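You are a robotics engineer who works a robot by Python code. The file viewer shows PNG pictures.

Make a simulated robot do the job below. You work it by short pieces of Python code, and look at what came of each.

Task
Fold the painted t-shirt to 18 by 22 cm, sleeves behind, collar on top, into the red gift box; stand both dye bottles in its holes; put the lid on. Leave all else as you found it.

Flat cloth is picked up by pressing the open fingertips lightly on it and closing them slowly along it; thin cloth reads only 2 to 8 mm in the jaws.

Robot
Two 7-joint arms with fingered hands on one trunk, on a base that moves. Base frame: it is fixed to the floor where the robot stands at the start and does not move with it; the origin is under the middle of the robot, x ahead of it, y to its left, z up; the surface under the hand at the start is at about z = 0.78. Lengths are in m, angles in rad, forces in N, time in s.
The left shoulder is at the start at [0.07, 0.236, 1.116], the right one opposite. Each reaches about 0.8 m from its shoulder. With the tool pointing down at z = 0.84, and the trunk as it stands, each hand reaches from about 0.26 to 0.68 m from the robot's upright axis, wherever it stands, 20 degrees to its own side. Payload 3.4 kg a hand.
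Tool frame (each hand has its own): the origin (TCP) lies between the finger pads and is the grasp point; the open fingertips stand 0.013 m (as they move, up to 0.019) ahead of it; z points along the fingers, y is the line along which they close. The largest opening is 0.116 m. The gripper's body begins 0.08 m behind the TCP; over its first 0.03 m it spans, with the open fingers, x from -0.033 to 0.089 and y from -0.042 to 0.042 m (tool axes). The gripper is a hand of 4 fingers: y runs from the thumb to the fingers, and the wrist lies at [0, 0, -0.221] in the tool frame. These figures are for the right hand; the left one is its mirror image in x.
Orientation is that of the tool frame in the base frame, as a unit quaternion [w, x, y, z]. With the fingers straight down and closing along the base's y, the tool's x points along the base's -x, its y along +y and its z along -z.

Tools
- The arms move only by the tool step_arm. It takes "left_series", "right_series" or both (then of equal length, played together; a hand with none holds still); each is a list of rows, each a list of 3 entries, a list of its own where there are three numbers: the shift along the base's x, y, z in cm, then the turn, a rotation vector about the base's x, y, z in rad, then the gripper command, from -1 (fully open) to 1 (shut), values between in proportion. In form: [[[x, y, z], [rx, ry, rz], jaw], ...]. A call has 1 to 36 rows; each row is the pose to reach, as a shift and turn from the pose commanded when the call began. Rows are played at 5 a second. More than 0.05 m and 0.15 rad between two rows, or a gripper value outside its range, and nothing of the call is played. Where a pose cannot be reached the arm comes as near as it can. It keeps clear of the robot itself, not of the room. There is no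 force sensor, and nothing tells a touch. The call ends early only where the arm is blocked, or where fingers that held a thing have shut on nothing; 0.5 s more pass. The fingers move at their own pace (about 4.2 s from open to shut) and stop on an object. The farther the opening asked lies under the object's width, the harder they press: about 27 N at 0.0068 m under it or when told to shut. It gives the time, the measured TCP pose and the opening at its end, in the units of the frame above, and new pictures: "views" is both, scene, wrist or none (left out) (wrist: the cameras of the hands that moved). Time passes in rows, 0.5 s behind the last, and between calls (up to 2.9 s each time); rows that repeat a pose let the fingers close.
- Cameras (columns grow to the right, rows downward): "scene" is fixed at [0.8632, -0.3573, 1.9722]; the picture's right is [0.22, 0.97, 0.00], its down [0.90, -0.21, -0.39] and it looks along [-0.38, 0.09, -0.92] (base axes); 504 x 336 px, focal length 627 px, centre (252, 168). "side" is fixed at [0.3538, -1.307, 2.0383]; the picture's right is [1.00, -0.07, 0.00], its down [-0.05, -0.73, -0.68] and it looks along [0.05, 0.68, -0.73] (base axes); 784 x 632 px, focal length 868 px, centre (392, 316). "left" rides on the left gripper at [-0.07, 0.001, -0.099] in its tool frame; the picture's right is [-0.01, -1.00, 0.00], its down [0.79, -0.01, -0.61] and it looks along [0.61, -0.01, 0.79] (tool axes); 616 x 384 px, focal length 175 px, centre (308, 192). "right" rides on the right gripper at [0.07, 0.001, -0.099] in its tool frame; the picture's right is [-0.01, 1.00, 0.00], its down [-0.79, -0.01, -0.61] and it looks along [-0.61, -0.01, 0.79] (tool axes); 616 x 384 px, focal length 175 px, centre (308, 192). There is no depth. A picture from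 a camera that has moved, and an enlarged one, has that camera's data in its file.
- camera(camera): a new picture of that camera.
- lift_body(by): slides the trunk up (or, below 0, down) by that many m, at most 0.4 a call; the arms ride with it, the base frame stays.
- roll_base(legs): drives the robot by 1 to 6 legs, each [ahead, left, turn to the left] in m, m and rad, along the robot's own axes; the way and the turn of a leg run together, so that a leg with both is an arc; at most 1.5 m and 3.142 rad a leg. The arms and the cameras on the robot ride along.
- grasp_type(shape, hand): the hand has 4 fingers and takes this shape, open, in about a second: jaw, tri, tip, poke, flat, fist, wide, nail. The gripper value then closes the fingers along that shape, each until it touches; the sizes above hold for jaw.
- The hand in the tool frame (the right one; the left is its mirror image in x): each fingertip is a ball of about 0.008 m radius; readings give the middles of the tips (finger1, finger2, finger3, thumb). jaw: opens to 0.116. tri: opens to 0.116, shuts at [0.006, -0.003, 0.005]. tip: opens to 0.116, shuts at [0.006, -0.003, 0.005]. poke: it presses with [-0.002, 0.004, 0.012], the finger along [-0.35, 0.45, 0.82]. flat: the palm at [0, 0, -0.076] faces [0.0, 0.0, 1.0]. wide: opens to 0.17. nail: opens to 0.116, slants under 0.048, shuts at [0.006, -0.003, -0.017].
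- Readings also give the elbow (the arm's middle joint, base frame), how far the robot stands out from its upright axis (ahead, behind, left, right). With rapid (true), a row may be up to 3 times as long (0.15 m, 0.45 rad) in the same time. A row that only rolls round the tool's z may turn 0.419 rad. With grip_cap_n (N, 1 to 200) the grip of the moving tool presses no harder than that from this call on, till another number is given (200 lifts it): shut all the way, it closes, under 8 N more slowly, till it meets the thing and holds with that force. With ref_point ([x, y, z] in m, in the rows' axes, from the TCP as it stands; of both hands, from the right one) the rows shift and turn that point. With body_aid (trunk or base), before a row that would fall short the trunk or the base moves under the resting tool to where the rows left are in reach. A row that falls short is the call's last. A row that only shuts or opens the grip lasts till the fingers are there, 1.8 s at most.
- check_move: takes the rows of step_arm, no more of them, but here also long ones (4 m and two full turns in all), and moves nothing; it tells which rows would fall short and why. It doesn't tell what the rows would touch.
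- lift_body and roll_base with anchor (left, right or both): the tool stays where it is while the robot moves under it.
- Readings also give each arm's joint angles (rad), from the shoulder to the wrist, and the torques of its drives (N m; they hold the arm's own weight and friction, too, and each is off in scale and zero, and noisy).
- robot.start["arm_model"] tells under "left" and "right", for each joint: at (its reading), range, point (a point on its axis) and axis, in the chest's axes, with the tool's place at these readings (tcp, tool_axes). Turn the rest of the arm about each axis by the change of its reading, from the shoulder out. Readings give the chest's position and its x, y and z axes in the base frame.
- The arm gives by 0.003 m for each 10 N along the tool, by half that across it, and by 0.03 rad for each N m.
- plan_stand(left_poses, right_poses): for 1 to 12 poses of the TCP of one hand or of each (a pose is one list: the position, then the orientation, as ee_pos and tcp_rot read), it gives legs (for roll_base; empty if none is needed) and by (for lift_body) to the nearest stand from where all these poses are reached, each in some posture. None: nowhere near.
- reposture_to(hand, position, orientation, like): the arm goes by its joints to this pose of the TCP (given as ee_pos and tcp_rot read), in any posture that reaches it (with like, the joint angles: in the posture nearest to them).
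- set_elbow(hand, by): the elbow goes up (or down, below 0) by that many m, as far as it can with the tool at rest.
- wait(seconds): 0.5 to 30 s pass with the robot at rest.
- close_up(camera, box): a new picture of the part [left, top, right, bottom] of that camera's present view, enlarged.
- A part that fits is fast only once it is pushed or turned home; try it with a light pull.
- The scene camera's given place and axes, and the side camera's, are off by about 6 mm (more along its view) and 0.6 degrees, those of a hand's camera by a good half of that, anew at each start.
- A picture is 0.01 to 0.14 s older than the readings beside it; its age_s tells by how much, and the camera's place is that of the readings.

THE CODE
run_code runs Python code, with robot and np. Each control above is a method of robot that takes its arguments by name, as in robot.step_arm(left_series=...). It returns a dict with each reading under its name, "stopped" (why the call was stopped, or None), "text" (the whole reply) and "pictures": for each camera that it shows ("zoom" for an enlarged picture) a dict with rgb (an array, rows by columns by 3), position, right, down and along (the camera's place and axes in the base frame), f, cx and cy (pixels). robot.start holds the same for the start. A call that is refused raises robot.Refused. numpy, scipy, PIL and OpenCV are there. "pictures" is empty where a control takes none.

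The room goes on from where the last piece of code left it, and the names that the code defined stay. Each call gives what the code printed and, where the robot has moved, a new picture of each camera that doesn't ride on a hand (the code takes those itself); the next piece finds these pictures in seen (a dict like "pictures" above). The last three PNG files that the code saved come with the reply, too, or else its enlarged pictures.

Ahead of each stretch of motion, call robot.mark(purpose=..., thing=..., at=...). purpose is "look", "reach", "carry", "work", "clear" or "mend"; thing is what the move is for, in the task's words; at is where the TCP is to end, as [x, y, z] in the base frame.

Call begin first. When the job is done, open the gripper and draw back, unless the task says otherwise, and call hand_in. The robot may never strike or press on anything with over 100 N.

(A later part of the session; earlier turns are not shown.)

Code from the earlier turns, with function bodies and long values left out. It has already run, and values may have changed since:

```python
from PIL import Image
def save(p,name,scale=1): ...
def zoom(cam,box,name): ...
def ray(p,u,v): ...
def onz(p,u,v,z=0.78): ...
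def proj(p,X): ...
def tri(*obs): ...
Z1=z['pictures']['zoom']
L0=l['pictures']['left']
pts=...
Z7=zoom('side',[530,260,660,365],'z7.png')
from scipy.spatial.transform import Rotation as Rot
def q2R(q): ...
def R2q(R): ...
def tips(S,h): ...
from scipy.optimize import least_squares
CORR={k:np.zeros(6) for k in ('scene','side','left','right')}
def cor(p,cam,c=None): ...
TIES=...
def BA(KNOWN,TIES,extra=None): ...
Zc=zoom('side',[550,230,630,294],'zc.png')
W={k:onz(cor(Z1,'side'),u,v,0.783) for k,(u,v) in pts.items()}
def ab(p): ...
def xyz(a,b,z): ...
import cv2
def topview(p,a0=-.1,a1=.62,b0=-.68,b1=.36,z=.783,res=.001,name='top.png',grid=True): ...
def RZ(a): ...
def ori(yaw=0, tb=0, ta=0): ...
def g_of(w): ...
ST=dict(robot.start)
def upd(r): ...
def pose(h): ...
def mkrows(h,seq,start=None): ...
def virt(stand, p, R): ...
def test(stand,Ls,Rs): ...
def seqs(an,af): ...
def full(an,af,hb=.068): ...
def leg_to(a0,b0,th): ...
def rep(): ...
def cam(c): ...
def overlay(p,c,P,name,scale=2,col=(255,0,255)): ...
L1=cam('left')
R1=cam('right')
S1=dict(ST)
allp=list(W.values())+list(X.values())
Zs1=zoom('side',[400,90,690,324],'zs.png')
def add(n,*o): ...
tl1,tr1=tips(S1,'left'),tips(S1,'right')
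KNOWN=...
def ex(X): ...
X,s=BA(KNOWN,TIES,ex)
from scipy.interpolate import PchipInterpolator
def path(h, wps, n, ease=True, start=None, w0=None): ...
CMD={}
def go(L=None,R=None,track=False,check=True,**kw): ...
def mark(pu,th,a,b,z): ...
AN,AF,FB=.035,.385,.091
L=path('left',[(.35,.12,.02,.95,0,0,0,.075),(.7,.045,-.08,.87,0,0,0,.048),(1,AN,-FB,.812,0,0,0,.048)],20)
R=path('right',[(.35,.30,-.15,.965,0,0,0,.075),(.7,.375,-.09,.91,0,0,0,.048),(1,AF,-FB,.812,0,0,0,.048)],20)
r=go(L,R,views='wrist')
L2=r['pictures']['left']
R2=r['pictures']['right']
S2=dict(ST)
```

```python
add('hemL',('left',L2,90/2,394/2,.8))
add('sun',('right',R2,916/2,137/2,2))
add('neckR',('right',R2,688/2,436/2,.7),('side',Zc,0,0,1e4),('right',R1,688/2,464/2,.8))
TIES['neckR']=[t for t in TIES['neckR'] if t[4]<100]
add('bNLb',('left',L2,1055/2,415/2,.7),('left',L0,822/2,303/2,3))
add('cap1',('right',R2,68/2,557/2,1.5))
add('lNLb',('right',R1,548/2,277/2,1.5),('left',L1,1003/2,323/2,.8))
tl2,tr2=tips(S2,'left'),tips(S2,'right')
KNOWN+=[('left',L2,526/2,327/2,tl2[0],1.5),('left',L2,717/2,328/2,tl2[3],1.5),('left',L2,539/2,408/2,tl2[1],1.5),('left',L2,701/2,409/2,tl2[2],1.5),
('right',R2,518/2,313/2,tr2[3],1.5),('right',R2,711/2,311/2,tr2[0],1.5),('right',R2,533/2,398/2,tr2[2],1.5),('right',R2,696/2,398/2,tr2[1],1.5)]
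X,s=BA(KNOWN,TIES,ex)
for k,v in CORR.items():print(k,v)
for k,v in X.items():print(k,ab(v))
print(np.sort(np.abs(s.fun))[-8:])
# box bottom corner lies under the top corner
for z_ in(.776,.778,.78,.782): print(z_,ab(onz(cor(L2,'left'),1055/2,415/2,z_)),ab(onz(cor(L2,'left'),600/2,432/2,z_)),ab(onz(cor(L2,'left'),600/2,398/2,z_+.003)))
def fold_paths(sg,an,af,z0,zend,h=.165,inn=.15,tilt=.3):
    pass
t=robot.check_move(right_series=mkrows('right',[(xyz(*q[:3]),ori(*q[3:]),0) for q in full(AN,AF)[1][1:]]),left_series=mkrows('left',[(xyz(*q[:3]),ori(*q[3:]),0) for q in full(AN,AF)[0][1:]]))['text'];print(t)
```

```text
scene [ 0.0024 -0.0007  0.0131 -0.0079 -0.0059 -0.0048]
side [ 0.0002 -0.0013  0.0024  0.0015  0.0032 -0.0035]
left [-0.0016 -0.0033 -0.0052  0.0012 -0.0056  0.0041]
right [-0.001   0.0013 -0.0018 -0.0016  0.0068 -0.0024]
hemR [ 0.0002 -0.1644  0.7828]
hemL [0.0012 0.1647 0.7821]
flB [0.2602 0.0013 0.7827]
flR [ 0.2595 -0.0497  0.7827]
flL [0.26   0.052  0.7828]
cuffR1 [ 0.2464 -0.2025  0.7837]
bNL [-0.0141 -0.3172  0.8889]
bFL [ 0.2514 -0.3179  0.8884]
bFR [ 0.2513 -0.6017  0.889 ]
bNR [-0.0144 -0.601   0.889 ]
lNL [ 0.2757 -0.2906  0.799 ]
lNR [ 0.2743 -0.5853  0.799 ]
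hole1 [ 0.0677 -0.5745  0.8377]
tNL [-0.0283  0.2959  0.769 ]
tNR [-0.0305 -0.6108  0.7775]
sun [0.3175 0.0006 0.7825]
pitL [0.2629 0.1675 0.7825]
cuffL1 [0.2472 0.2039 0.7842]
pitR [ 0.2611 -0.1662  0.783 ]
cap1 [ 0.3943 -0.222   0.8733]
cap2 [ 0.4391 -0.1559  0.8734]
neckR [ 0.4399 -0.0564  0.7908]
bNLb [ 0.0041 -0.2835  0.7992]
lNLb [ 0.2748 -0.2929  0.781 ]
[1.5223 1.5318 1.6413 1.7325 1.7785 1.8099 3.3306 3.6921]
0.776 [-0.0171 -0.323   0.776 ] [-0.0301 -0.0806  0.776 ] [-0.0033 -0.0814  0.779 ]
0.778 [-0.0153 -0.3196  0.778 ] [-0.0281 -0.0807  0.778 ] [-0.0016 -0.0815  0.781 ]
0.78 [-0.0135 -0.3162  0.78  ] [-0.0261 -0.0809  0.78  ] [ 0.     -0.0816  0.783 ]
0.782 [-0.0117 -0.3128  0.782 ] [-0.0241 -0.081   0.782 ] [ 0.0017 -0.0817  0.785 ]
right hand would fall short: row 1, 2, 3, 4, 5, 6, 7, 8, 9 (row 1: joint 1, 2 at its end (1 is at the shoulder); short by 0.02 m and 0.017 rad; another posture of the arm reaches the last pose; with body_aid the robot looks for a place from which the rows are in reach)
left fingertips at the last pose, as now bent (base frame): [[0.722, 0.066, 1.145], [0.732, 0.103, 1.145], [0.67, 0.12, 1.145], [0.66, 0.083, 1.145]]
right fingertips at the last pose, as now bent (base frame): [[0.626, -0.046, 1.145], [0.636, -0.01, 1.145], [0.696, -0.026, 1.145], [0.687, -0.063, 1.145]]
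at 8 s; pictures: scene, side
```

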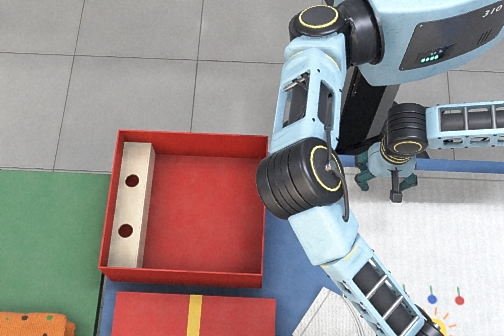

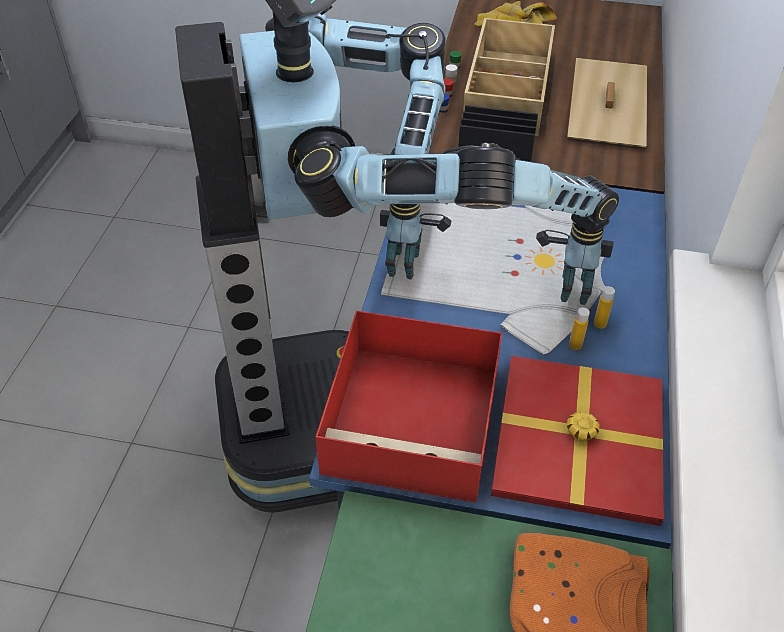

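```python
AM=robot.start['arm_model']
def chest(): return np.array(ST['chest position']),np.array(ST['chest axes']).T
def fk(h,q,ch=None):
    m=AM[h];R=np.eye(3);t=np.zeros(3);P=[]
    for i in range(7):
        ax=np.array(m['axis'][i]);ax=ax/np.linalg.norm(ax);pt=np.array(m['point'][i]);P.append(R@pt+t)
        Ri=Rot.from_rotvec(ax*(q[i]-m['at'][i])).as_matrix();t=R@(pt-Ri@pt)+t;R=R@Ri
    c,C=ch if ch is not None else chest()
    return c+C@(R@np.array(m['tcp'])+t),C@R@np.array(m['tool_axes']).T,np.array([c+C@p for p in P])
def ik(h,p,R,q0,ch=None,w=.003):
    rg=np.array(AM[h]['range'])
    def f(q):
        pp,RR,_=fk(h,q,ch);return np.r_[pp-p,.2*Rot.from_matrix(RR@R.T).as_rotvec(),w*(q-q0)]
    s=least_squares(f,np.clip(q0,rg[:,0]+.021,rg[:,1]-.021),bounds=(rg[:,0]+.02,rg[:,1]-.02));return s.x,np.linalg.norm(s.fun[:6])
qr=np.array(ST['right_joint angles']);print(ab(fk('right',qr)[0]),ab(pose('right')[0]))
for P1 in[(.383,-.093,.98),(.33,-.15,.98),(.28,-.2,.98),(.22,-.26,.98),(.15,-.3,1.0)]:
    qa,e=ik('right',xyz(*P1),ori(),qr);print('P1',P1,qa.round(2),round(e,4))
    for P2 in[P1,(.36,-.07,.98)]:
      for g in([1.6,.5,-1.5,1.2,-1.3,1.5,0],[2.2,.6,-2.2,1.3,-1,1.2,2.4],[1.0,.7,-.9,1.3,-2,1.8,2.4]):
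        qb,e=ik('right',xyz(*P2),ori(),np.array(g))
        tr_=np.array([ab(fk('right',qa+(qb-qa)*t)[0]) for t in np.linspace(0,1,21)])
        d=np.array(P2)-P1;tt=np.clip((tr_-P1)@d/(d@d+1e-9),0,1);dev=np.linalg.norm(tr_-P1-tt[:,None]*d,axis=1).max()
        print('   ',P2,qb.round(2),round(e,4),'dev %.3f'%dev,'min',tr_.min(0),'max',tr_.max(0))
```

```text
[ 0.3802 -0.0926  0.8147] [ 0.383  -0.0931  0.8131]
P1 (0.383, -0.093, 0.98) [-0.85  2.53  0.66  1.34 -0.9   1.34  2.37] 0.0
    (0.383, -0.093, 0.98) [ 1.81  0.81 -1.67  1.34 -1.43  1.68  2.52] 0.0002 dev 0.331 min [ 0.3581 -0.4233  0.8863] max [ 0.4171 -0.093   1.0511]
    (0.383, -0.093, 0.98) [ 2.21  0.67 -2.33  1.34 -1.02  1.4   2.42] 0.0 dev 0.320 min [ 0.3502 -0.4131  0.8627] max [ 0.4178 -0.0821  1.043 ]
    (0.383, -0.093, 0.98) [ 1.36  0.72 -0.95  1.34 -1.86  1.99  2.49] 0.0 dev 0.333 min [ 0.3569 -0.4255  0.8945] max [ 0.4159 -0.093   1.0494]
    (0.36, -0.07, 0.98) [ 1.83  0.79 -1.68  1.43 -1.4   1.67  2.61] 0.0002 dev 0.318 min [ 0.3541 -0.41    0.8907] max [ 0.4144 -0.07    1.0477]
    (0.36, -0.07, 0.98) [ 2.24  0.65 -2.32  1.43 -1.01  1.38  2.51] 0.0 dev 0.307 min [ 0.3334 -0.4     0.8726] max [ 0.4162 -0.0568  1.0415]
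    (0.36, -0.07, 0.98) [ 1.36  0.71 -0.98  1.43 -1.82  1.99  2.6 ] 0.0 dev 0.319 min [ 0.3502 -0.411   0.8942] max [ 0.4123 -0.07    1.0443]
P1 (0.33, -0.15, 0.98) [-0.6   2.3   0.53  1.71 -1.    1.32  2.45] 0.0001
    (0.33, -0.15, 0.98) [ 1.79  1.1  -1.58  1.71 -1.45  1.74  2.6 ] 0.0002 dev 0.180 min [ 0.3185 -0.3295  0.9327] max [ 0.3462 -0.15    1.0086]
    (0.33, -0.15, 0.98) [ 2.42  0.95 -2.41  1.71 -1.13  1.42  2.51] 0.0001 dev 0.167 min [ 0.3009 -0.3173  0.9122] max [ 0.3463 -0.1194  1.0028]
    (0.33, -0.15, 0.98) [ 1.25  1.01 -0.9   1.71 -1.7   1.99  2.6 ] 0.0 dev 0.177 min [ 0.3207 -0.3265  0.9407] max [ 0.3448 -0.15    1.0074]
    (0.36, -0.07, 0.98) [ 1.83  0.79 -1.68  1.43 -1.4   1.67  2.61] 0.0002 dev 0.180 min [ 0.33   -0.3289  0.9022] max [ 0.3601 -0.07    1.0044]
    (0.36, -0.07, 0.98) [ 2.24  0.65 -2.32  1.43 -1.01  1.38  2.51] 0.0 dev 0.162 min [ 0.3131 -0.3096  0.888 ] max [ 0.36   -0.048   0.9976]
    (0.36, -0.07, 0.98) [ 1.36  0.71 -0.98  1.43 -1.82  1.99  2.6 ] 0.0 dev 0.192 min [ 0.33   -0.3407  0.907 ] max [ 0.3611 -0.07    1.0069]
P1 (0.28, -0.2, 0.98) [-0.24  2.17  0.24  1.97 -1.05  1.32  2.47] 0.0001
    (0.28, -0.2, 0.98) [ 1.74  1.35 -1.49  1.97 -1.44  1.78  2.62] 0.0002 dev 0.086 min [ 0.2699 -0.2855  0.9566] max [ 0.2842 -0.1999  0.9897]
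    (0.28, -0.2, 0.98) [ 2.48  1.28 -2.32  1.97 -1.31  1.61  2.59] 0.0001 dev 0.086 min [ 0.2628 -0.2851  0.9422] max [ 0.2847 -0.1844  0.9883]
    (0.28, -0.2, 0.98) [ 1.01  1.24 -0.66  1.97 -1.59  1.99  2.64] 0.0001 dev 0.073 min [ 0.2739 -0.2731  0.9659] max [ 0.2826 -0.1999  0.9875]
    (0.36, -0.07, 0.98) [ 1.83  0.79 -1.68  1.43 -1.4   1.67  2.61] 0.0002 dev 0.085 min [ 0.2801 -0.2758  0.9149] max [ 0.3601 -0.07    0.9854]
    (0.36, -0.07, 0.98) [ 2.24  0.65 -2.32  1.43 -1.01  1.38  2.51] 0.0 dev 0.094 min [ 0.2801 -0.2586  0.9031] max [ 0.36   -0.0438  0.9819]
    (0.36, -0.07, 0.98) [ 1.36  0.71 -0.98  1.43 -1.82  1.99  2.6 ] 0.0 dev 0.101 min [ 0.2801 -0.2882  0.9226] max [ 0.36   -0.07    0.9886]
P1 (0.22, -0.26, 0.98) [ 0.17  2.53 -0.32  2.23 -0.76  1.04  2.16] 0.0002
    (0.22, -0.26, 0.98) [ 1.67  1.67 -1.37  2.23 -1.39  1.82  2.57] 0.0002 dev 0.048 min [ 0.1969 -0.3031  0.9651] max [ 0.2201 -0.2599  0.9874]
    (0.22, -0.26, 0.98) [ 2.29  1.67 -1.96  2.23 -1.42  1.87  2.58] 0.0001 dev 0.063 min [ 0.1887 -0.3171  0.9525] max [ 0.2201 -0.259   0.9906]
    (0.22, -0.26, 0.98) [ 1.17  1.69 -0.89  2.23 -1.36  1.76  2.56] 0.0001 dev 0.033 min [ 0.2034 -0.2883  0.9735] max [ 0.2201 -0.2599  0.9843]
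    (0.36, -0.07, 0.98) [ 1.83  0.79 -1.68  1.43 -1.4   1.67  2.61] 0.0002 dev 0.069 min [ 0.2201 -0.2895  0.921 ] max [ 0.3601 -0.07    0.9862]
    (0.36, -0.07, 0.98) [ 2.24  0.65 -2.32  1.43 -1.01  1.38  2.51] 0.0 dev 0.086 min [ 0.2201 -0.2807  0.9079] max [ 0.36   -0.0585  0.9832]
    (0.36, -0.07, 0.98) [ 1.36  0.71 -0.98  1.43 -1.82  1.99  2.6 ] 0.0 dev 0.083 min [ 0.2201 -0.2886  0.9358] max [ 0.3602 -0.07    0.987 ]
P1 (0.15, -0.3, 1.0) [ 0.64  2.55 -0.57  2.43 -0.84  1.23  2.13] 0.0002
    (0.15, -0.3, 1.0) [ 1.63  1.97 -1.18  2.43 -1.24  1.87  2.49] 0.0002 dev 0.016 min [ 0.1364 -0.3079  0.9928] max [ 0.1501 -0.2999  1.0001]
    (0.15, -0.3, 1.0) [ 1.97  1.94 -1.47  2.43 -1.29  1.99  2.53] 0.0001 dev 0.023 min [ 0.1311 -0.3116  0.9874] max [ 0.1501 -0.2998  1.0004]
    (0.15, -0.3, 1.0) [ 1.42  2.02 -1.01  2.43 -1.2   1.79  2.46] 0.0001 dev 0.012 min [ 0.1398 -0.3055  0.9956] max [ 0.1501 -0.2999  1.    ]
    (0.36, -0.07, 0.98) [ 1.83  0.79 -1.68  1.43 -1.4   1.67  2.61] 0.0002 dev 0.056 min [ 0.1501 -0.2999  0.9457] max [ 0.3601 -0.07    1.0002]
    (0.36, -0.07, 0.98) [ 2.24  0.65 -2.32  1.43 -1.01  1.38  2.51] 0.0 dev 0.072 min [ 0.1501 -0.2999  0.9307] max [ 0.36   -0.0649  1.    ]
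    (0.36, -0.07, 0.98) [ 1.36  0.71 -0.98  1.43 -1.82  1.99  2.6 ] 0.0 dev 0.081 min [ 0.1501 -0.3007  0.9646] max [ 0.3604 -0.07    1.0023]
at 8 s; pictures: none, as the robot has not moved
```

```python
qb,e=ik('right',xyz(.36,-.07,1.0),ori(),np.array([1.7,.78,-1.5,1.43,-1.5,1.75,2.6]));print(qb.round(2),e)
q=qb.copy()
for w in full(AN,AF)[1]:
    q,e=ik('right',xyz(*w[:3]),ori(*w[3:]),q);print(np.round(w,2),q.round(2),round(e,4))
q=np.array(ST['left_joint angles'])
for w in full(AN,AF)[0]:
    q,e=ik('left',xyz(*w[:3]),ori(*w[3:]),q);print(np.round(w,2),q.round(2),round(e,4))
qa,e=ik('right',xyz(.28,-.19,1.0),ori(),qr);print(qa)
print(np.array([ab(fk('right',qa+(qb-qa)*t)[0]) for t in np.linspace(0,1,11)]))
```

```text
[ 1.74  0.78 -1.49  1.4  -1.49  1.79  2.62] 3.3510716429271756e-06
[ 0.38 -0.05  0.9 ] [ 1.57  0.7  -1.56  1.28 -1.57  1.59  2.57] 0.0
[ 0.38 -0.09  0.8 ] [ 1.4   0.79 -1.62  1.3  -1.64  1.37  2.51] 0.0
[0.38 0.07 0.96 0.   0.3 ] [ 1.6   0.5  -1.43  1.09 -1.46  1.46  2.58] 0.0
[ 0.38 -0.09  0.8 ] [ 1.41  0.79 -1.63  1.31 -1.64  1.38  2.52] 0.0
[0.38 0.   0.86] [ 1.52  0.53 -1.59  1.12 -1.59  1.51  2.58] 0.0
[0.38 0.09 0.8 ] [ 1.4   0.05 -1.61  0.48 -1.61  1.4   2.42] 0.0003
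[ 0.38 -0.06  0.95  0.   -0.45] [ 1.71  0.38 -1.74  0.97 -1.65  1.93  2.52] 0.0001
[0.38 0.09 0.8  0.   0.  ] [ 1.42  0.06 -1.62  0.5  -1.59  1.4   2.43] 0.0002
[0.38 0.05 0.86] [ 1.52  0.33 -1.6   0.9  -1.58  1.5   2.56] 0.0001
[ 0.22 -0.07  0.86  1.57] [ 1.54  1.   -1.65  2.07 -1.64  1.49  1.49] 0.0001
[ 0.22 -0.07  0.8   1.57] [ 1.43  0.97 -1.73  2.02 -1.76  1.36  1.49] 0.0
[ 0.22 -0.07  1.    1.57] [ 1.78  0.97 -1.47  2.01 -1.34  1.76  1.48] 0.0
[ 0.22 -0.07  1.15  1.57] [ 2.17  0.81 -1.51  1.69 -1.07  1.99  1.41] 0.0001
[ 0.04 -0.05  0.9 ] [ 1.73 -0.09 -1.64  1.89 -1.45  1.44 -0.02] 0.0
[ 0.04 -0.09  0.8 ] [ 1.56 -0.29 -1.87  1.7  -1.62  1.28  0.01] 0.0
[0.04 0.07 0.96 0.   0.3 ] [ 1.91  0.12 -1.61  2.01 -1.31  1.73 -0.12] 0.0
[ 0.04 -0.09  0.8 ] [ 1.56 -0.28 -1.85  1.71 -1.62  1.3   0.01] 0.0
[0.04 0.   0.86] [ 1.69  0.07 -1.75  2.01 -1.54  1.36 -0.06] 0.0
[0.04 0.09 0.8 ] [ 1.63  0.35 -1.96  2.12 -1.72  1.23 -0.2 ] 0.0
[ 0.04 -0.06  0.95  0.   -0.45] [ 1.66  0.23 -1.52  2.09 -1.41  1.14 -0.14] 0.0
[ 0.04  0.09  0.8   0.   -0.3 ] [ 1.51  0.62 -1.87  2.17 -1.68  1.05 -0.45] 0.0
[0.05 0.09 0.86] [ 1.71  0.38 -1.8   2.12 -1.55  1.35 -0.27] 0.0
[ 0.22  0.07  0.86 -1.57] [ 1.6  -0.02 -1.72  1.24 -1.5   1.44 -2.31] 0.0002
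[ 0.22  0.07  0.8  -1.57] [ 1.49 -0.05 -1.8   1.17 -1.56  1.34 -2.33] 0.0
[ 0.22  0.07  1.   -1.57] [ 1.82 -0.03 -1.55  1.16 -1.35  1.68 -2.34] 0.0
[ 0.22  0.07  1.15 -1.57] [ 2.08 -0.23 -1.43  0.67 -1.25  1.96 -2.55] 0.0001
[-0.3115  2.1098  0.4035  1.9439 -1.0774  1.4282  2.5166]
[[ 0.2801 -0.1899  1.    ]
 [ 0.2987 -0.2363  1.0057]
 [ 0.3083 -0.2672  0.9977]
 [ 0.3143 -0.2783  0.9803]
 [ 0.3199 -0.269   0.9602]
 [ 0.3261 -0.2426  0.9437]
 [ 0.3322 -0.2049  0.9352]
 [ 0.3377 -0.1629  0.9366]
 [ 0.3432 -0.1234  0.9478]
 [ 0.3501 -0.0914  0.9686]
 [ 0.36   -0.07    1.    ]]
at 8 s; pictures: none, as the robot has not moved
```

```python
mark('mend','painted t-shirt',.36,-.07,1.0)
R=path('right',[(.45,.36,-.098,.925,0,0,0,.048),(1,.28,-.19,1.0,0,0,0,.048)],9)
r=go(None,R);rep()
if r and not r['stopped']:
    r=upd(robot.reposture_to(hand='right',position=[float(v) for v in xyz(.36,-.07,1.0)],orientation=[float(v) for v in R2q(ori())],like=[float(v) for v in qb]));print(r['text'][:300]);rep()
```

```text
left ab [ 0.0333 -0.0902  0.8135] w 0.0477 z-axis [ 0.001 -0.004 -1.   ] x-axis [-1.    -0.002 -0.001] 
  tips [[-0.0186, 0.0322, 0.0048], [0.0192, 0.0321, 0.0047], [0.0186, -0.0323, 0.0055], [-0.0194, -0.0318, 0.0053]] 
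  q [1.602, -0.271, -1.831, 1.74, -1.588, 1.297, 0.024] tau [8.81, 0.29, 6.3, 0.47, 0.06, 0.13, 0.06]
right ab [ 0.2818 -0.188   0.9992] w 0.047 z-axis [-0.004  0.001 -1.   ] x-axis [-1.     0.004  0.004] 
  tips [[0.0196, 0.0313, 0.0057], [-0.0184, 0.031, 0.0048], [-0.0186, -0.0317, 0.0056], [0.0185, -0.0309, 0.0057]] 
  q [-0.318, 2.117, 0.412, 1.943, -1.07, 1.426, 2.524] tau [6.92, 7.38, 7.43, -2.02, 0.01, 0.05, -0.11]
base [-0.237 -0.056  0.   ] 23.92819508284336 chest z 1.116 stopped None t 10.1
clock: 14.1
left_ee_pos: [0.4726, -0.0103, 0.8136]
left_tcp_rot: [0.0, 0.131, 0.991, -0.002]
left_gripper_width: 0.0477
left_shape: jaw
left_fingertips: [[-0.0186, 0.0322, 0.0048], [0.0192, 0.0321, 0.0047], [0.0186, -0.0323, 0.0055], [-0.0194, -0.0318, 0.0053]]
left_joint angles: [1.606, -0.274, -1.
left ab [ 0.0331 -0.0904  0.8136] w 0.0477 z-axis [ 0.001 -0.004 -1.   ] x-axis [-1.    -0.002 -0.001] 
  tips [[-0.0186, 0.0322, 0.0048], [0.0192, 0.0321, 0.0047], [0.0186, -0.0323, 0.0055], [-0.0194, -0.0318, 0.0053]] 
  q [1.606, -0.274, -1.829, 1.742, -1.587, 1.299, 0.026] tau [8.56, 0.72, 6.31, 0.4, 0.04, 0.09, 0.02]
right ab [ 0.3599 -0.0701  0.9995] w 0.047 z-axis [-0.002 -0.    -1.   ] x-axis [-1.     0.     0.002] 
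  tips [[0.0196, 0.0313, 0.0057], [-0.0184, 0.031, 0.0048], [-0.0186, -0.0317, 0.0056], [0.0185, -0.0309, 0.0057]] 
  q [1.726, 0.785, -1.464, 1.414, -1.496, 1.801, 2.632] tau [10.18, -0.1, 8.8, -0.04, -0.06, -0.02, 0.01]
base [-0.237 -0.056  0.   ] 23.92819508284336 chest z 1.1152 stopped None t 14.1
at 14 s; pictures: scene, side
```

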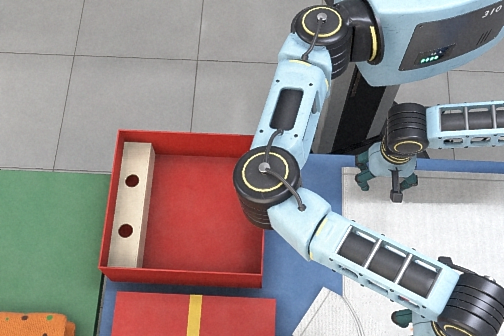

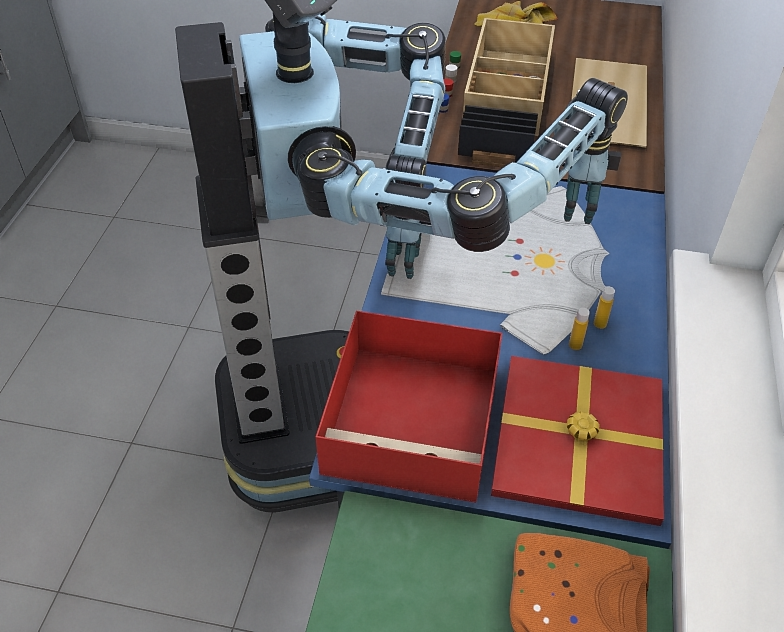

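```python
mark('reach','painted t-shirt',AF,-FB,.7935)
R=path('right',[(.55,.382,-.088,.86,0,0,0,.048),(.8,AF-.002,-FB,.808,0,0,0,.048),(1,AF-.002,-FB,.7935,0,0,0,.048)],12)
L=path('left',[(.55,AN,-FB,.811,0,0,0,.048),(.8,AN,-FB,.805,0,0,0,.048),(1,AN,-FB,.7935,0,0,0,.048)],12)
r=go(L,R,views='wrist');rep()
def pics(r,box=[370,170,650,396]):
    im=Image.new('RGB',(1232,768*2))
    for i,h in enumerate(('left','right')):
        p=r['pictures'][h] if r and h in r['pictures'] else cam(h)
        PIC[h]=p;save(p,h[0]+'.png',2)
    PIC['zs']=zoom('side',box,'zs.png')
PIC={}
pics(r)
```

```text
left ab [ 0.0349 -0.0913  0.7955] w 0.0477 z-axis [ 0.    -0.002 -1.   ] x-axis [-1.    -0.002 -0.   ] 
  tips [[-0.0186, 0.0322, 0.0048], [0.0192, 0.0321, 0.0047], [0.0186, -0.0323, 0.0055], [-0.0194, -0.0318, 0.0053]] 
  q [1.576, -0.29, -1.871, 1.71, -1.613, 1.271, 0.019] tau [7.2, -0.09, 4.53, 0.48, 0.04, -0.03, -0.02]
right ab [ 0.3828 -0.0906  0.7953] w 0.047 z-axis [-0.002 -0.    -1.   ] x-axis [-1.     0.     0.002] 
  tips [[0.0185, 0.0324, 0.0048], [-0.0198, 0.0328, 0.0044], [-0.0186, -0.0317, 0.0056], [0.0185, -0.0309, 0.0057]] 
  q [1.374, 0.803, -1.574, 1.333, -1.672, 1.396, 2.529] tau [9.23, 0.88, 7.16, 0.05, -0.19, 0.03, -0.1]
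base [-0.2369 -0.056   0.    ] 23.92819508284336 chest z 1.1154 stopped None t 16.8
at 17 s; pictures: scene, side, l.png, r.png, zs.png
```

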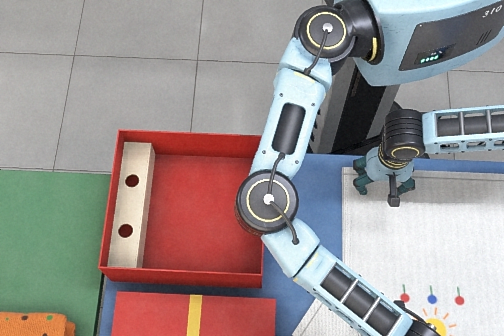

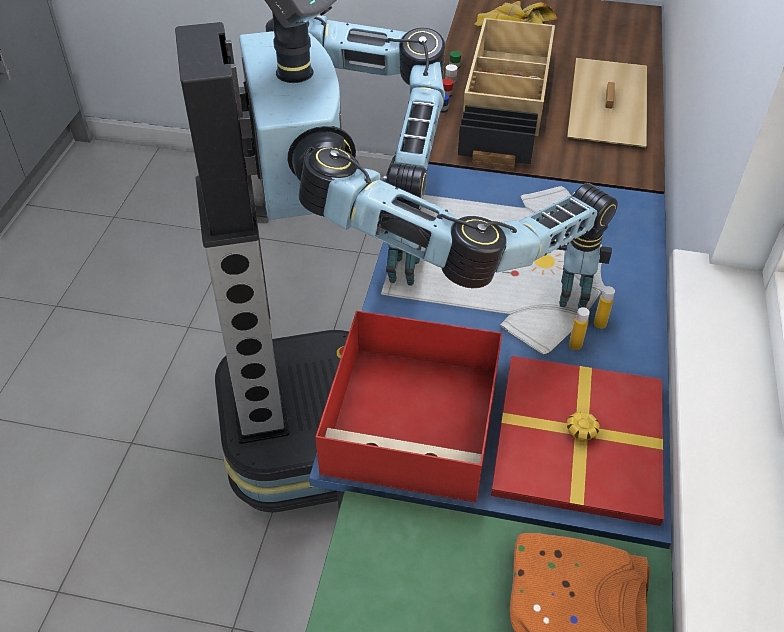

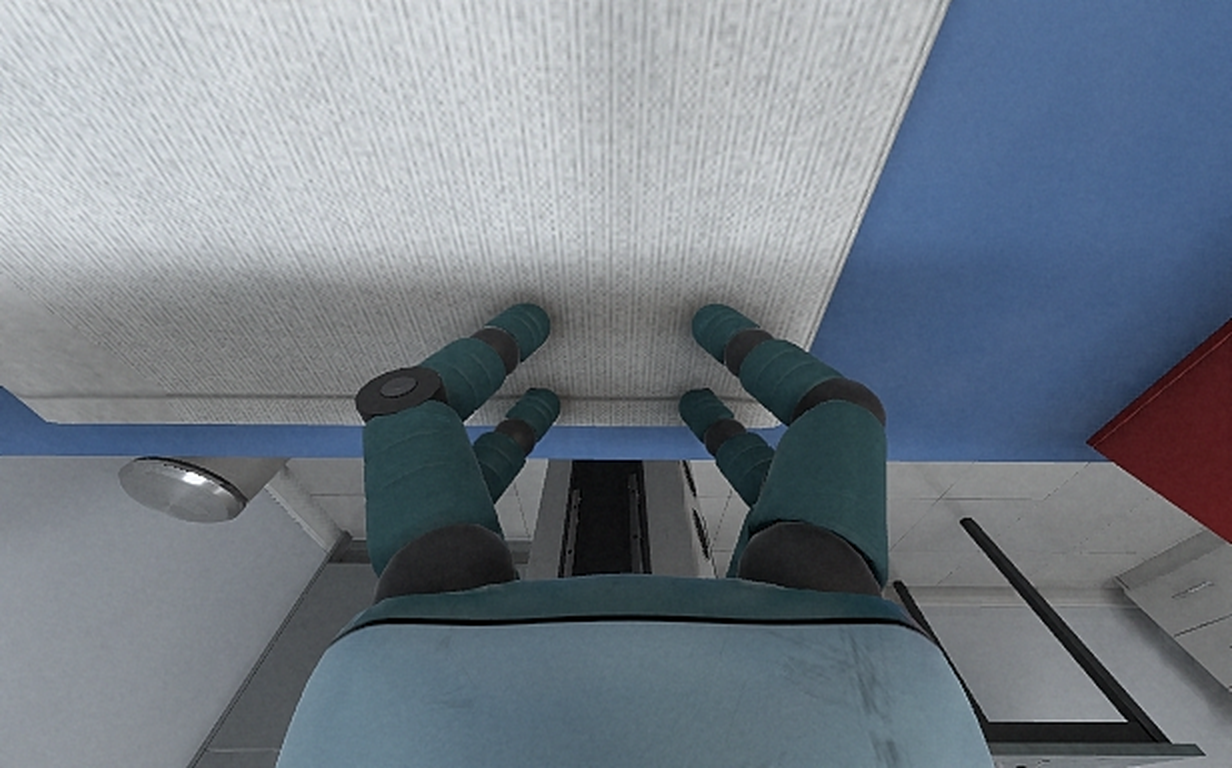

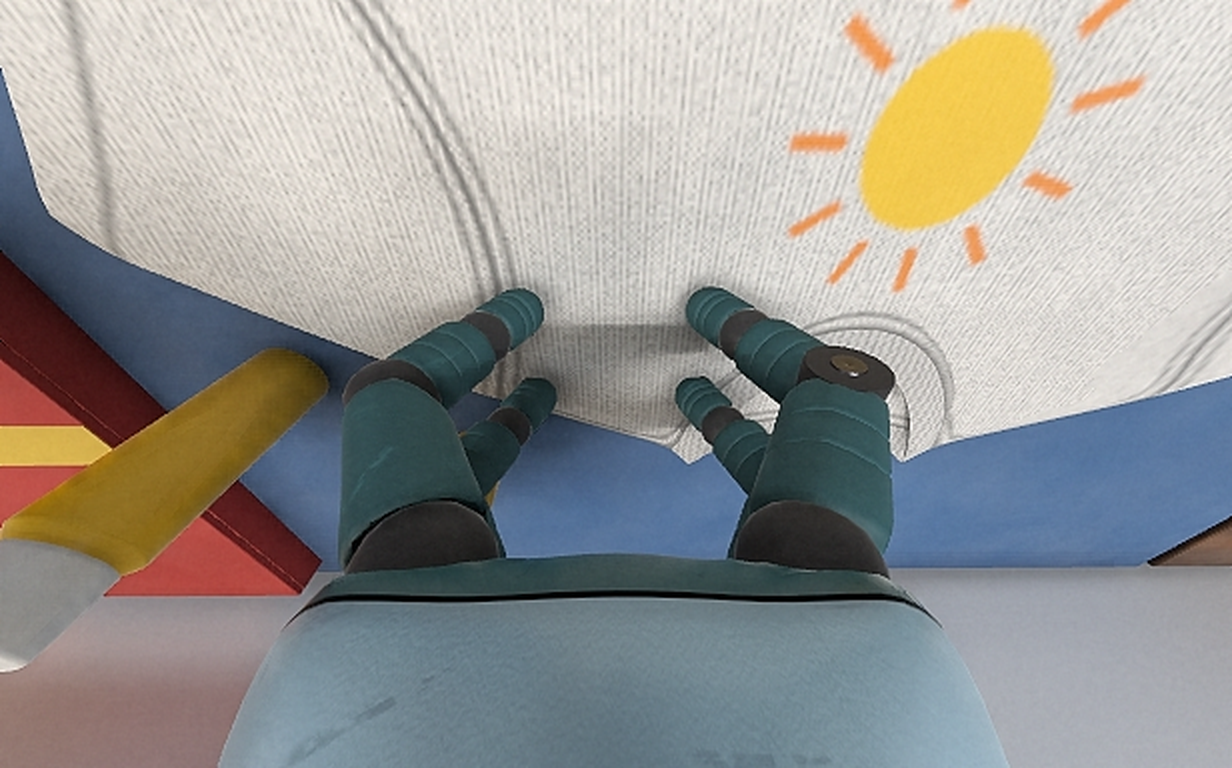

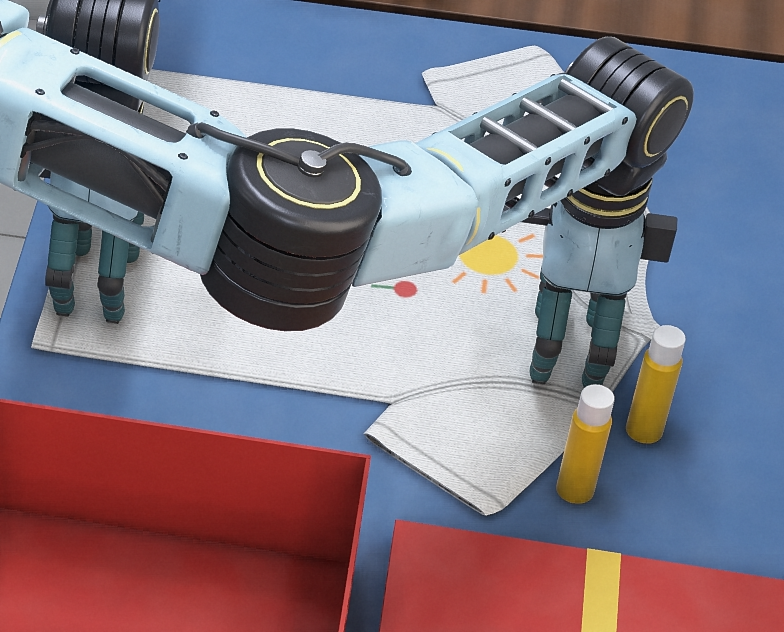

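```python
mark('work','painted t-shirt',AF,-FB,.7935)
def closing(h,w0,n=11,extra=3):
    p,R=CMD[h];return [(p,R,g_of(w)) for w in list(np.linspace(w0,0,n+1)[1:])+[0]*extra]
r=go(closing('left',.048),closing('right',.048),track=True,views='wrist');rep();pics(r)
```

```text
left ab [ 0.035  -0.0908  0.7936] w 0.0141 z-axis [-0.003  0.006 -1.   ] x-axis [-1.    -0.002  0.003] 
  tips [[-0.0188, 0.0048, 0.0009], [0.0193, 0.0082, 0.0016], [0.0195, -0.0088, 0.0024], [-0.0189, -0.0103, 0.0023]] 
  q [1.574, -0.295, -1.874, 1.703, -1.611, 1.272, 0.019] tau [8.31, 0.3, 5.46, 0.61, 0.04, 0.1, 0.01]
right ab [ 0.383  -0.0907  0.794 ] w 0.0138 z-axis [-0.002 -0.    -1.   ] x-axis [-1.     0.     0.002] 
  tips [[0.0192, 0.0066, 0.0014], [-0.0183, 0.0082, 0.0021], [-0.0189, -0.0092, 0.0016], [0.0192, -0.0111, 0.0016]] 
  q [1.372, 0.801, -1.576, 1.332, -1.674, 1.395, 2.527] tau [10.16, 1.2, 8.31, 0.28, -0.12, -0.02, -0.05]
base [-0.237 -0.056  0.   ] 23.92819508284336 chest z 1.1152 stopped None t 22.1
at 22 s; pictures: scene, side, l.png, r.png, zs.png
```

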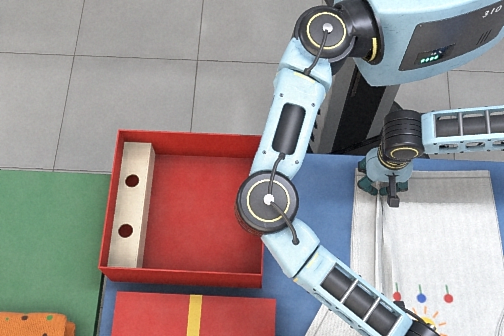

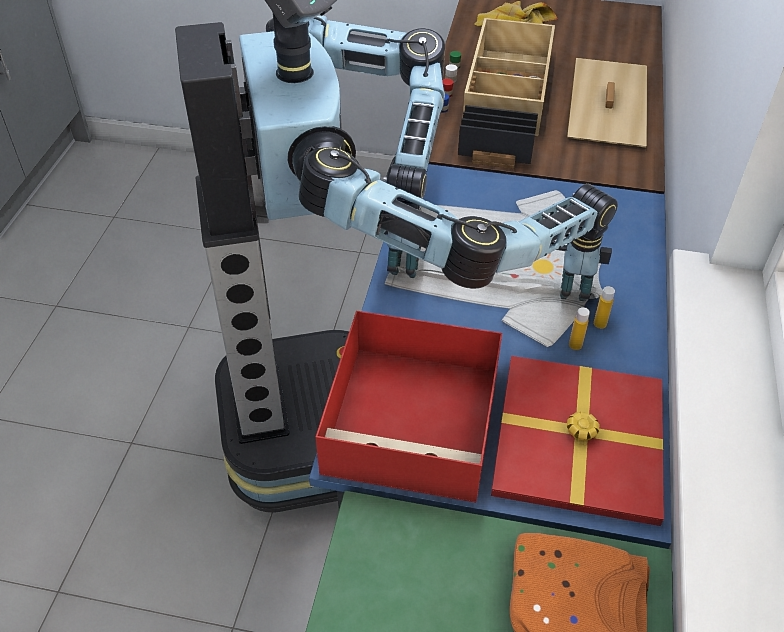

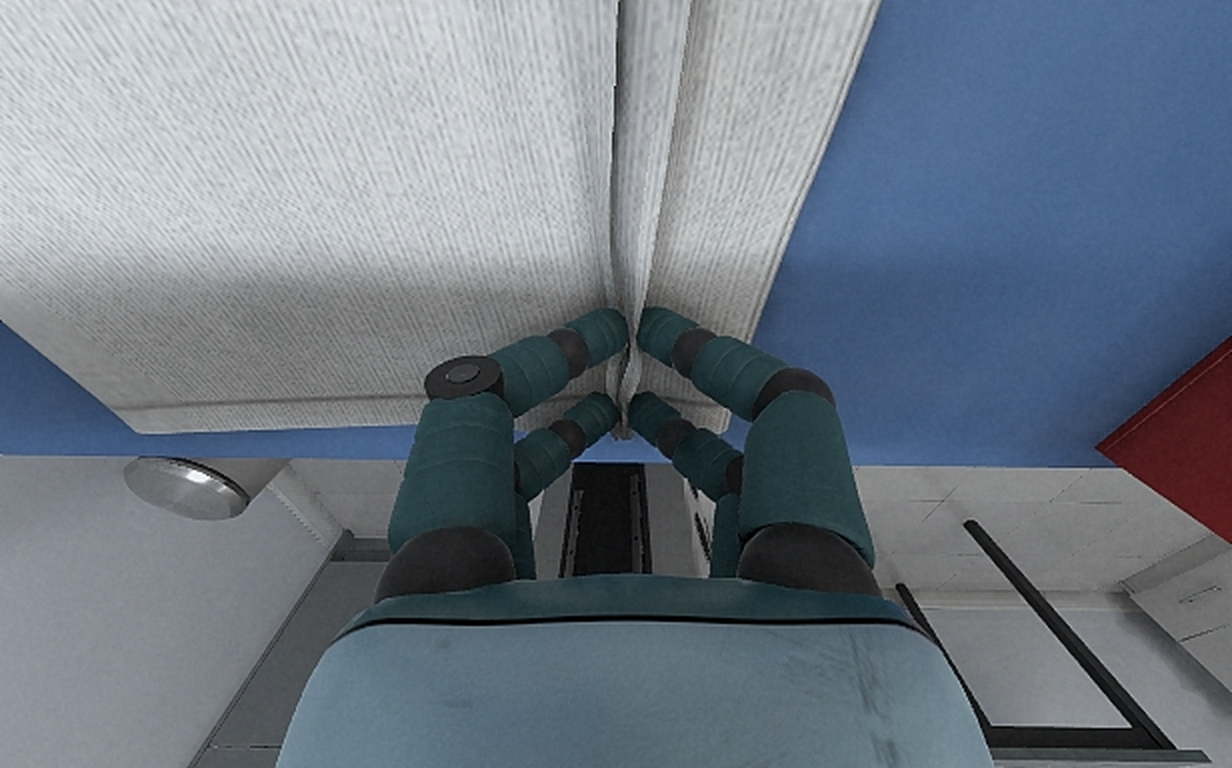

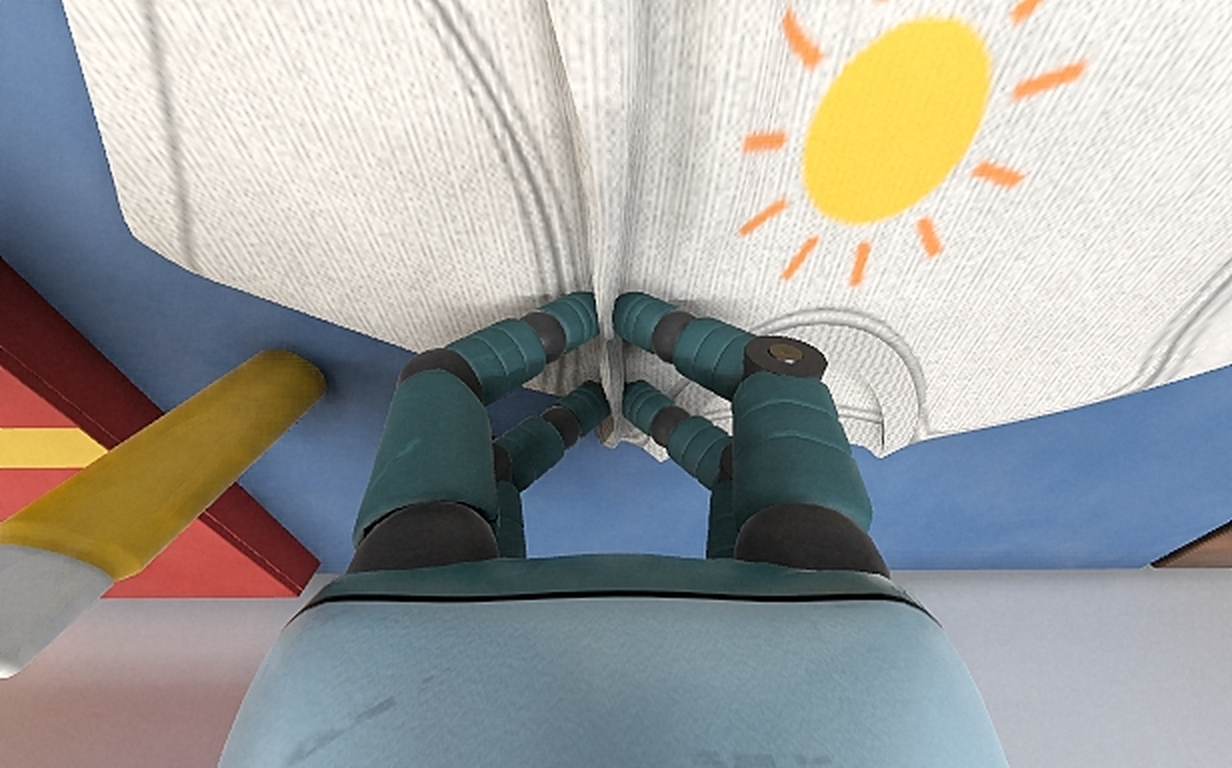

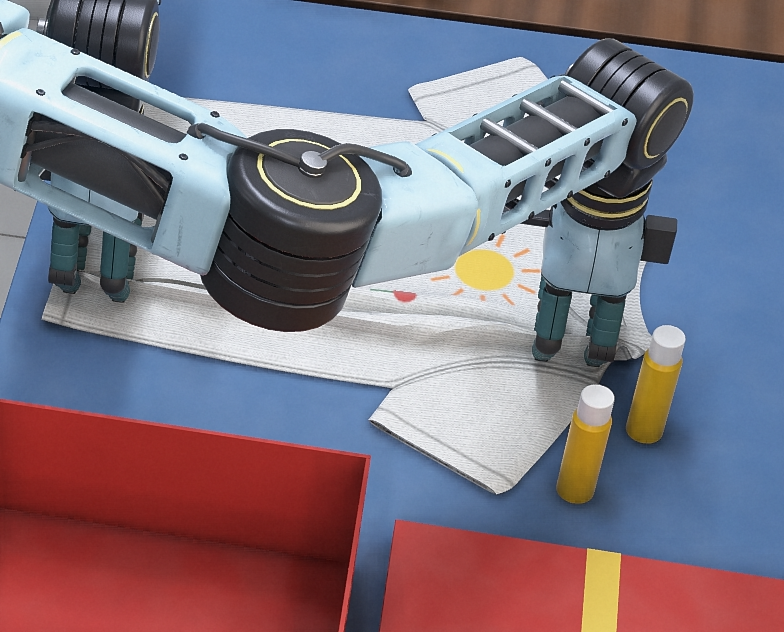

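```python
mark('work','painted t-shirt',AF,.045,.955)
def cpath(h,wps,n,**k): return path(h,wps,n,start=CMD[h],w0=0,**k)
L=cpath('left',[(.3,AN-.001,-.065,.845,0,0.03,0,0),(1,AN-.002,.045,.955,0,.15,0,0)],12)
R=cpath('right',[(.3,AF-.001,-.065,.845,0,0.03,0,0),(1,AF,.045,.955,0,.15,0,0)],12)
r=go(L,R,track=True,views='wrist');rep();pics(r,[370,110,660,344])
```

```text
left ab [0.0325 0.0442 0.9548] w 0.0139 z-axis [-0.     0.153 -0.988] x-axis [-1.     0.001  0.   ] 
  tips [[-0.0188, 0.0048, 0.0009], [0.0193, 0.0082, 0.0016], [0.0195, -0.0088, 0.0024], [-0.0189, -0.0103, 0.0023]] 
  q [1.864, 0.143, -1.569, 2.039, -1.311, 1.632, -0.103] tau [9.12, 1.25, 5.85, -0.87, 0.16, 0.24, 0.04]
right ab [0.3851 0.0455 0.9555] w 0.0131 z-axis [ 0.006  0.152 -0.988] x-axis [-1.     0.001 -0.006] 
  tips [[0.0192, 0.0066, 0.0014], [-0.0195, 0.0086, 0.003], [-0.0189, -0.0081, 0.0021], [0.0188, -0.0097, 0.002]] 
  q [1.627, 0.483, -1.457, 1.087, -1.518, 1.583, 2.597] tau [11.89, 0.54, 8.0, -0.02, -0.12, -0.26, -0.05]
base [-0.237 -0.056  0.   ] 23.92819508284336 chest z 1.1148 stopped None t 25.8
at 26 s; pictures: scene, side, l.png, r.png, zs.png
```

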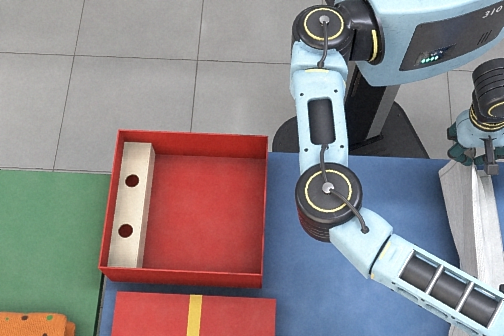

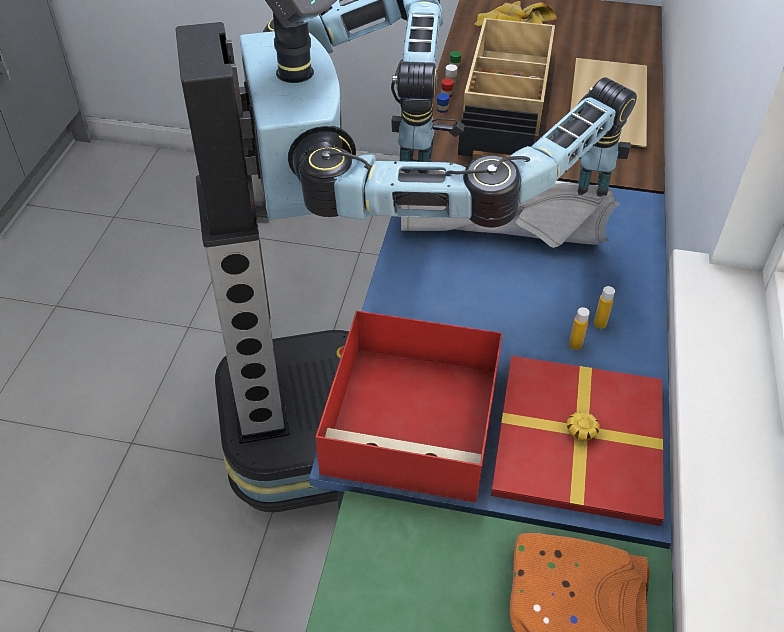

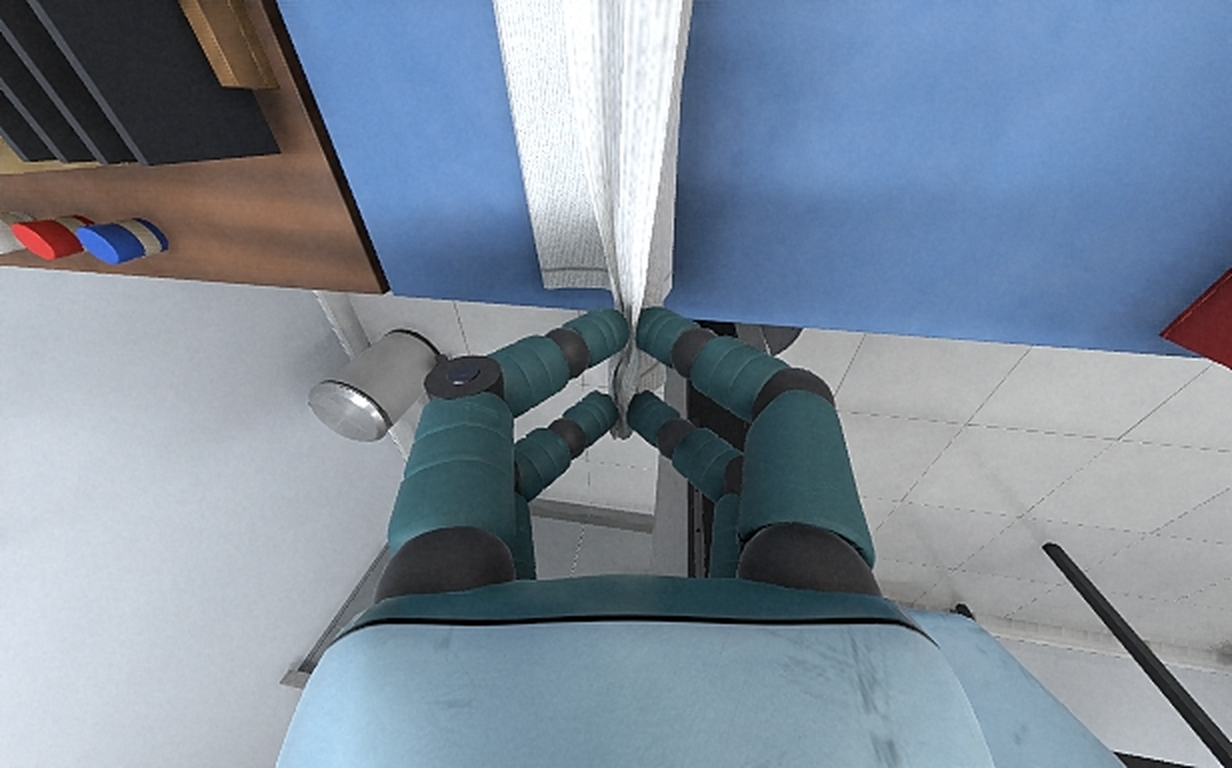

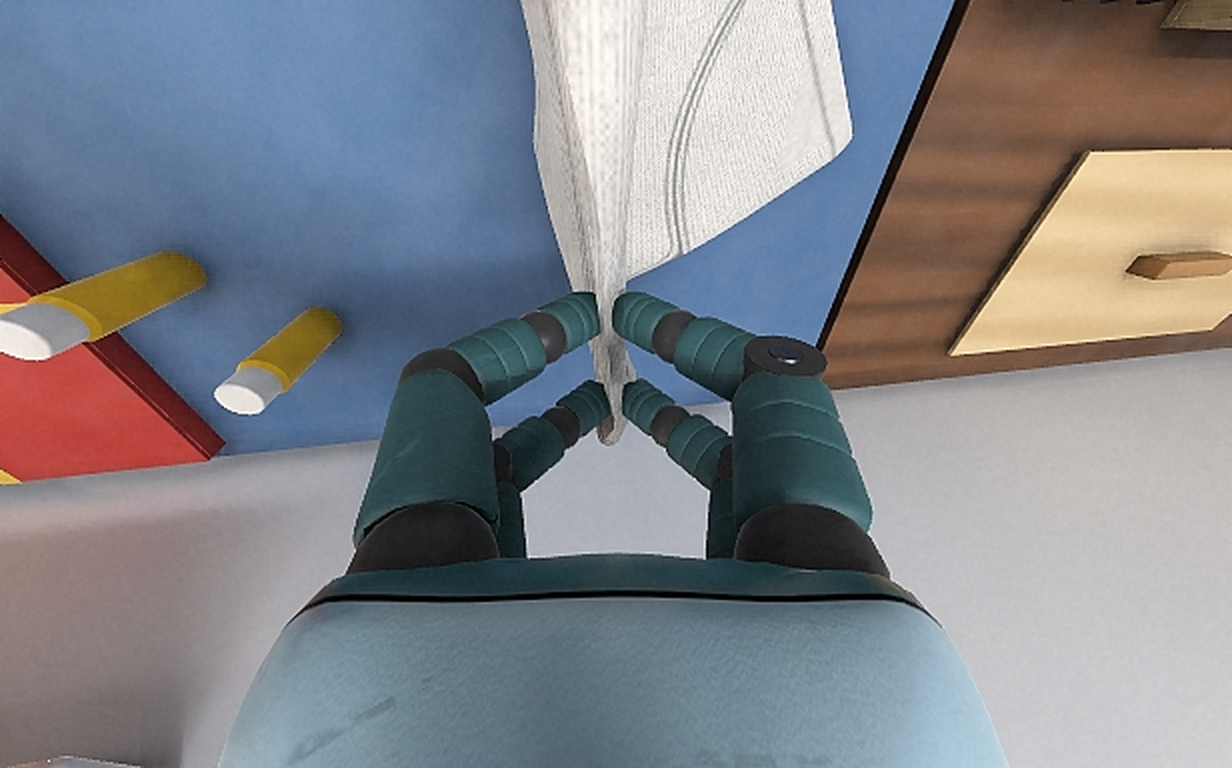

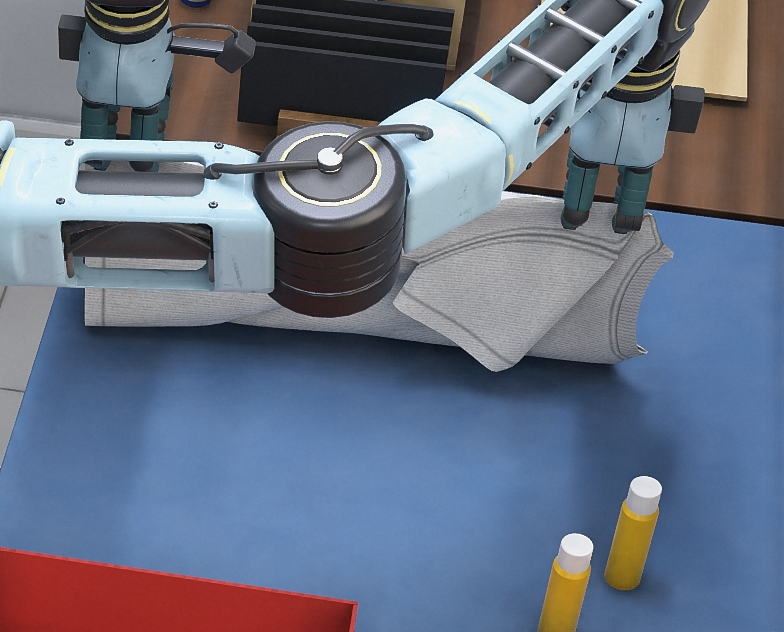

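```python
print(ab(tri((cor(PIC['zs'],'side'),498,372),(cor(PIC['right'],'right'),533/2,150/2))[0]),tri((cor(PIC['zs'],'side'),498,372),(cor(PIC['right'],'right'),533/2,150/2))[1])
for u,v in[(85,325),(230,323),(400,340),(610,363)]: print(ab(onz(cor(PIC['zs'],'side'),u,v,.785)))
print(ab(onz(cor(PIC['left'],'left'),543/2,289/2,.783)),ab(onz(cor(PIC['right'],'right'),852/2,138/2,.783)))
z1=zoom('scene',[400,130,504,300],'z1.png');save(z1,'z1.png',2)
z2=zoom('side',[385,150,485,240],'z2.png')
z3=zoom('left',[240,90,380,230],'z3.png')
```

```text
[0.3319 0.0206 0.8046] [array([-1.6, -0.1]), array([0.2, 1.3])]
[0.0041 0.0323 0.785 ]
[0.1182 0.0582 0.785 ]
[0.2547 0.0652 0.785 ]
[0.4207 0.0713 0.785 ]
[-0.0083  0.1355  0.783 ] [0.3281 0.2422 0.783 ]
at 26 s; pictures: z1.png, z2.png, z3.png
```

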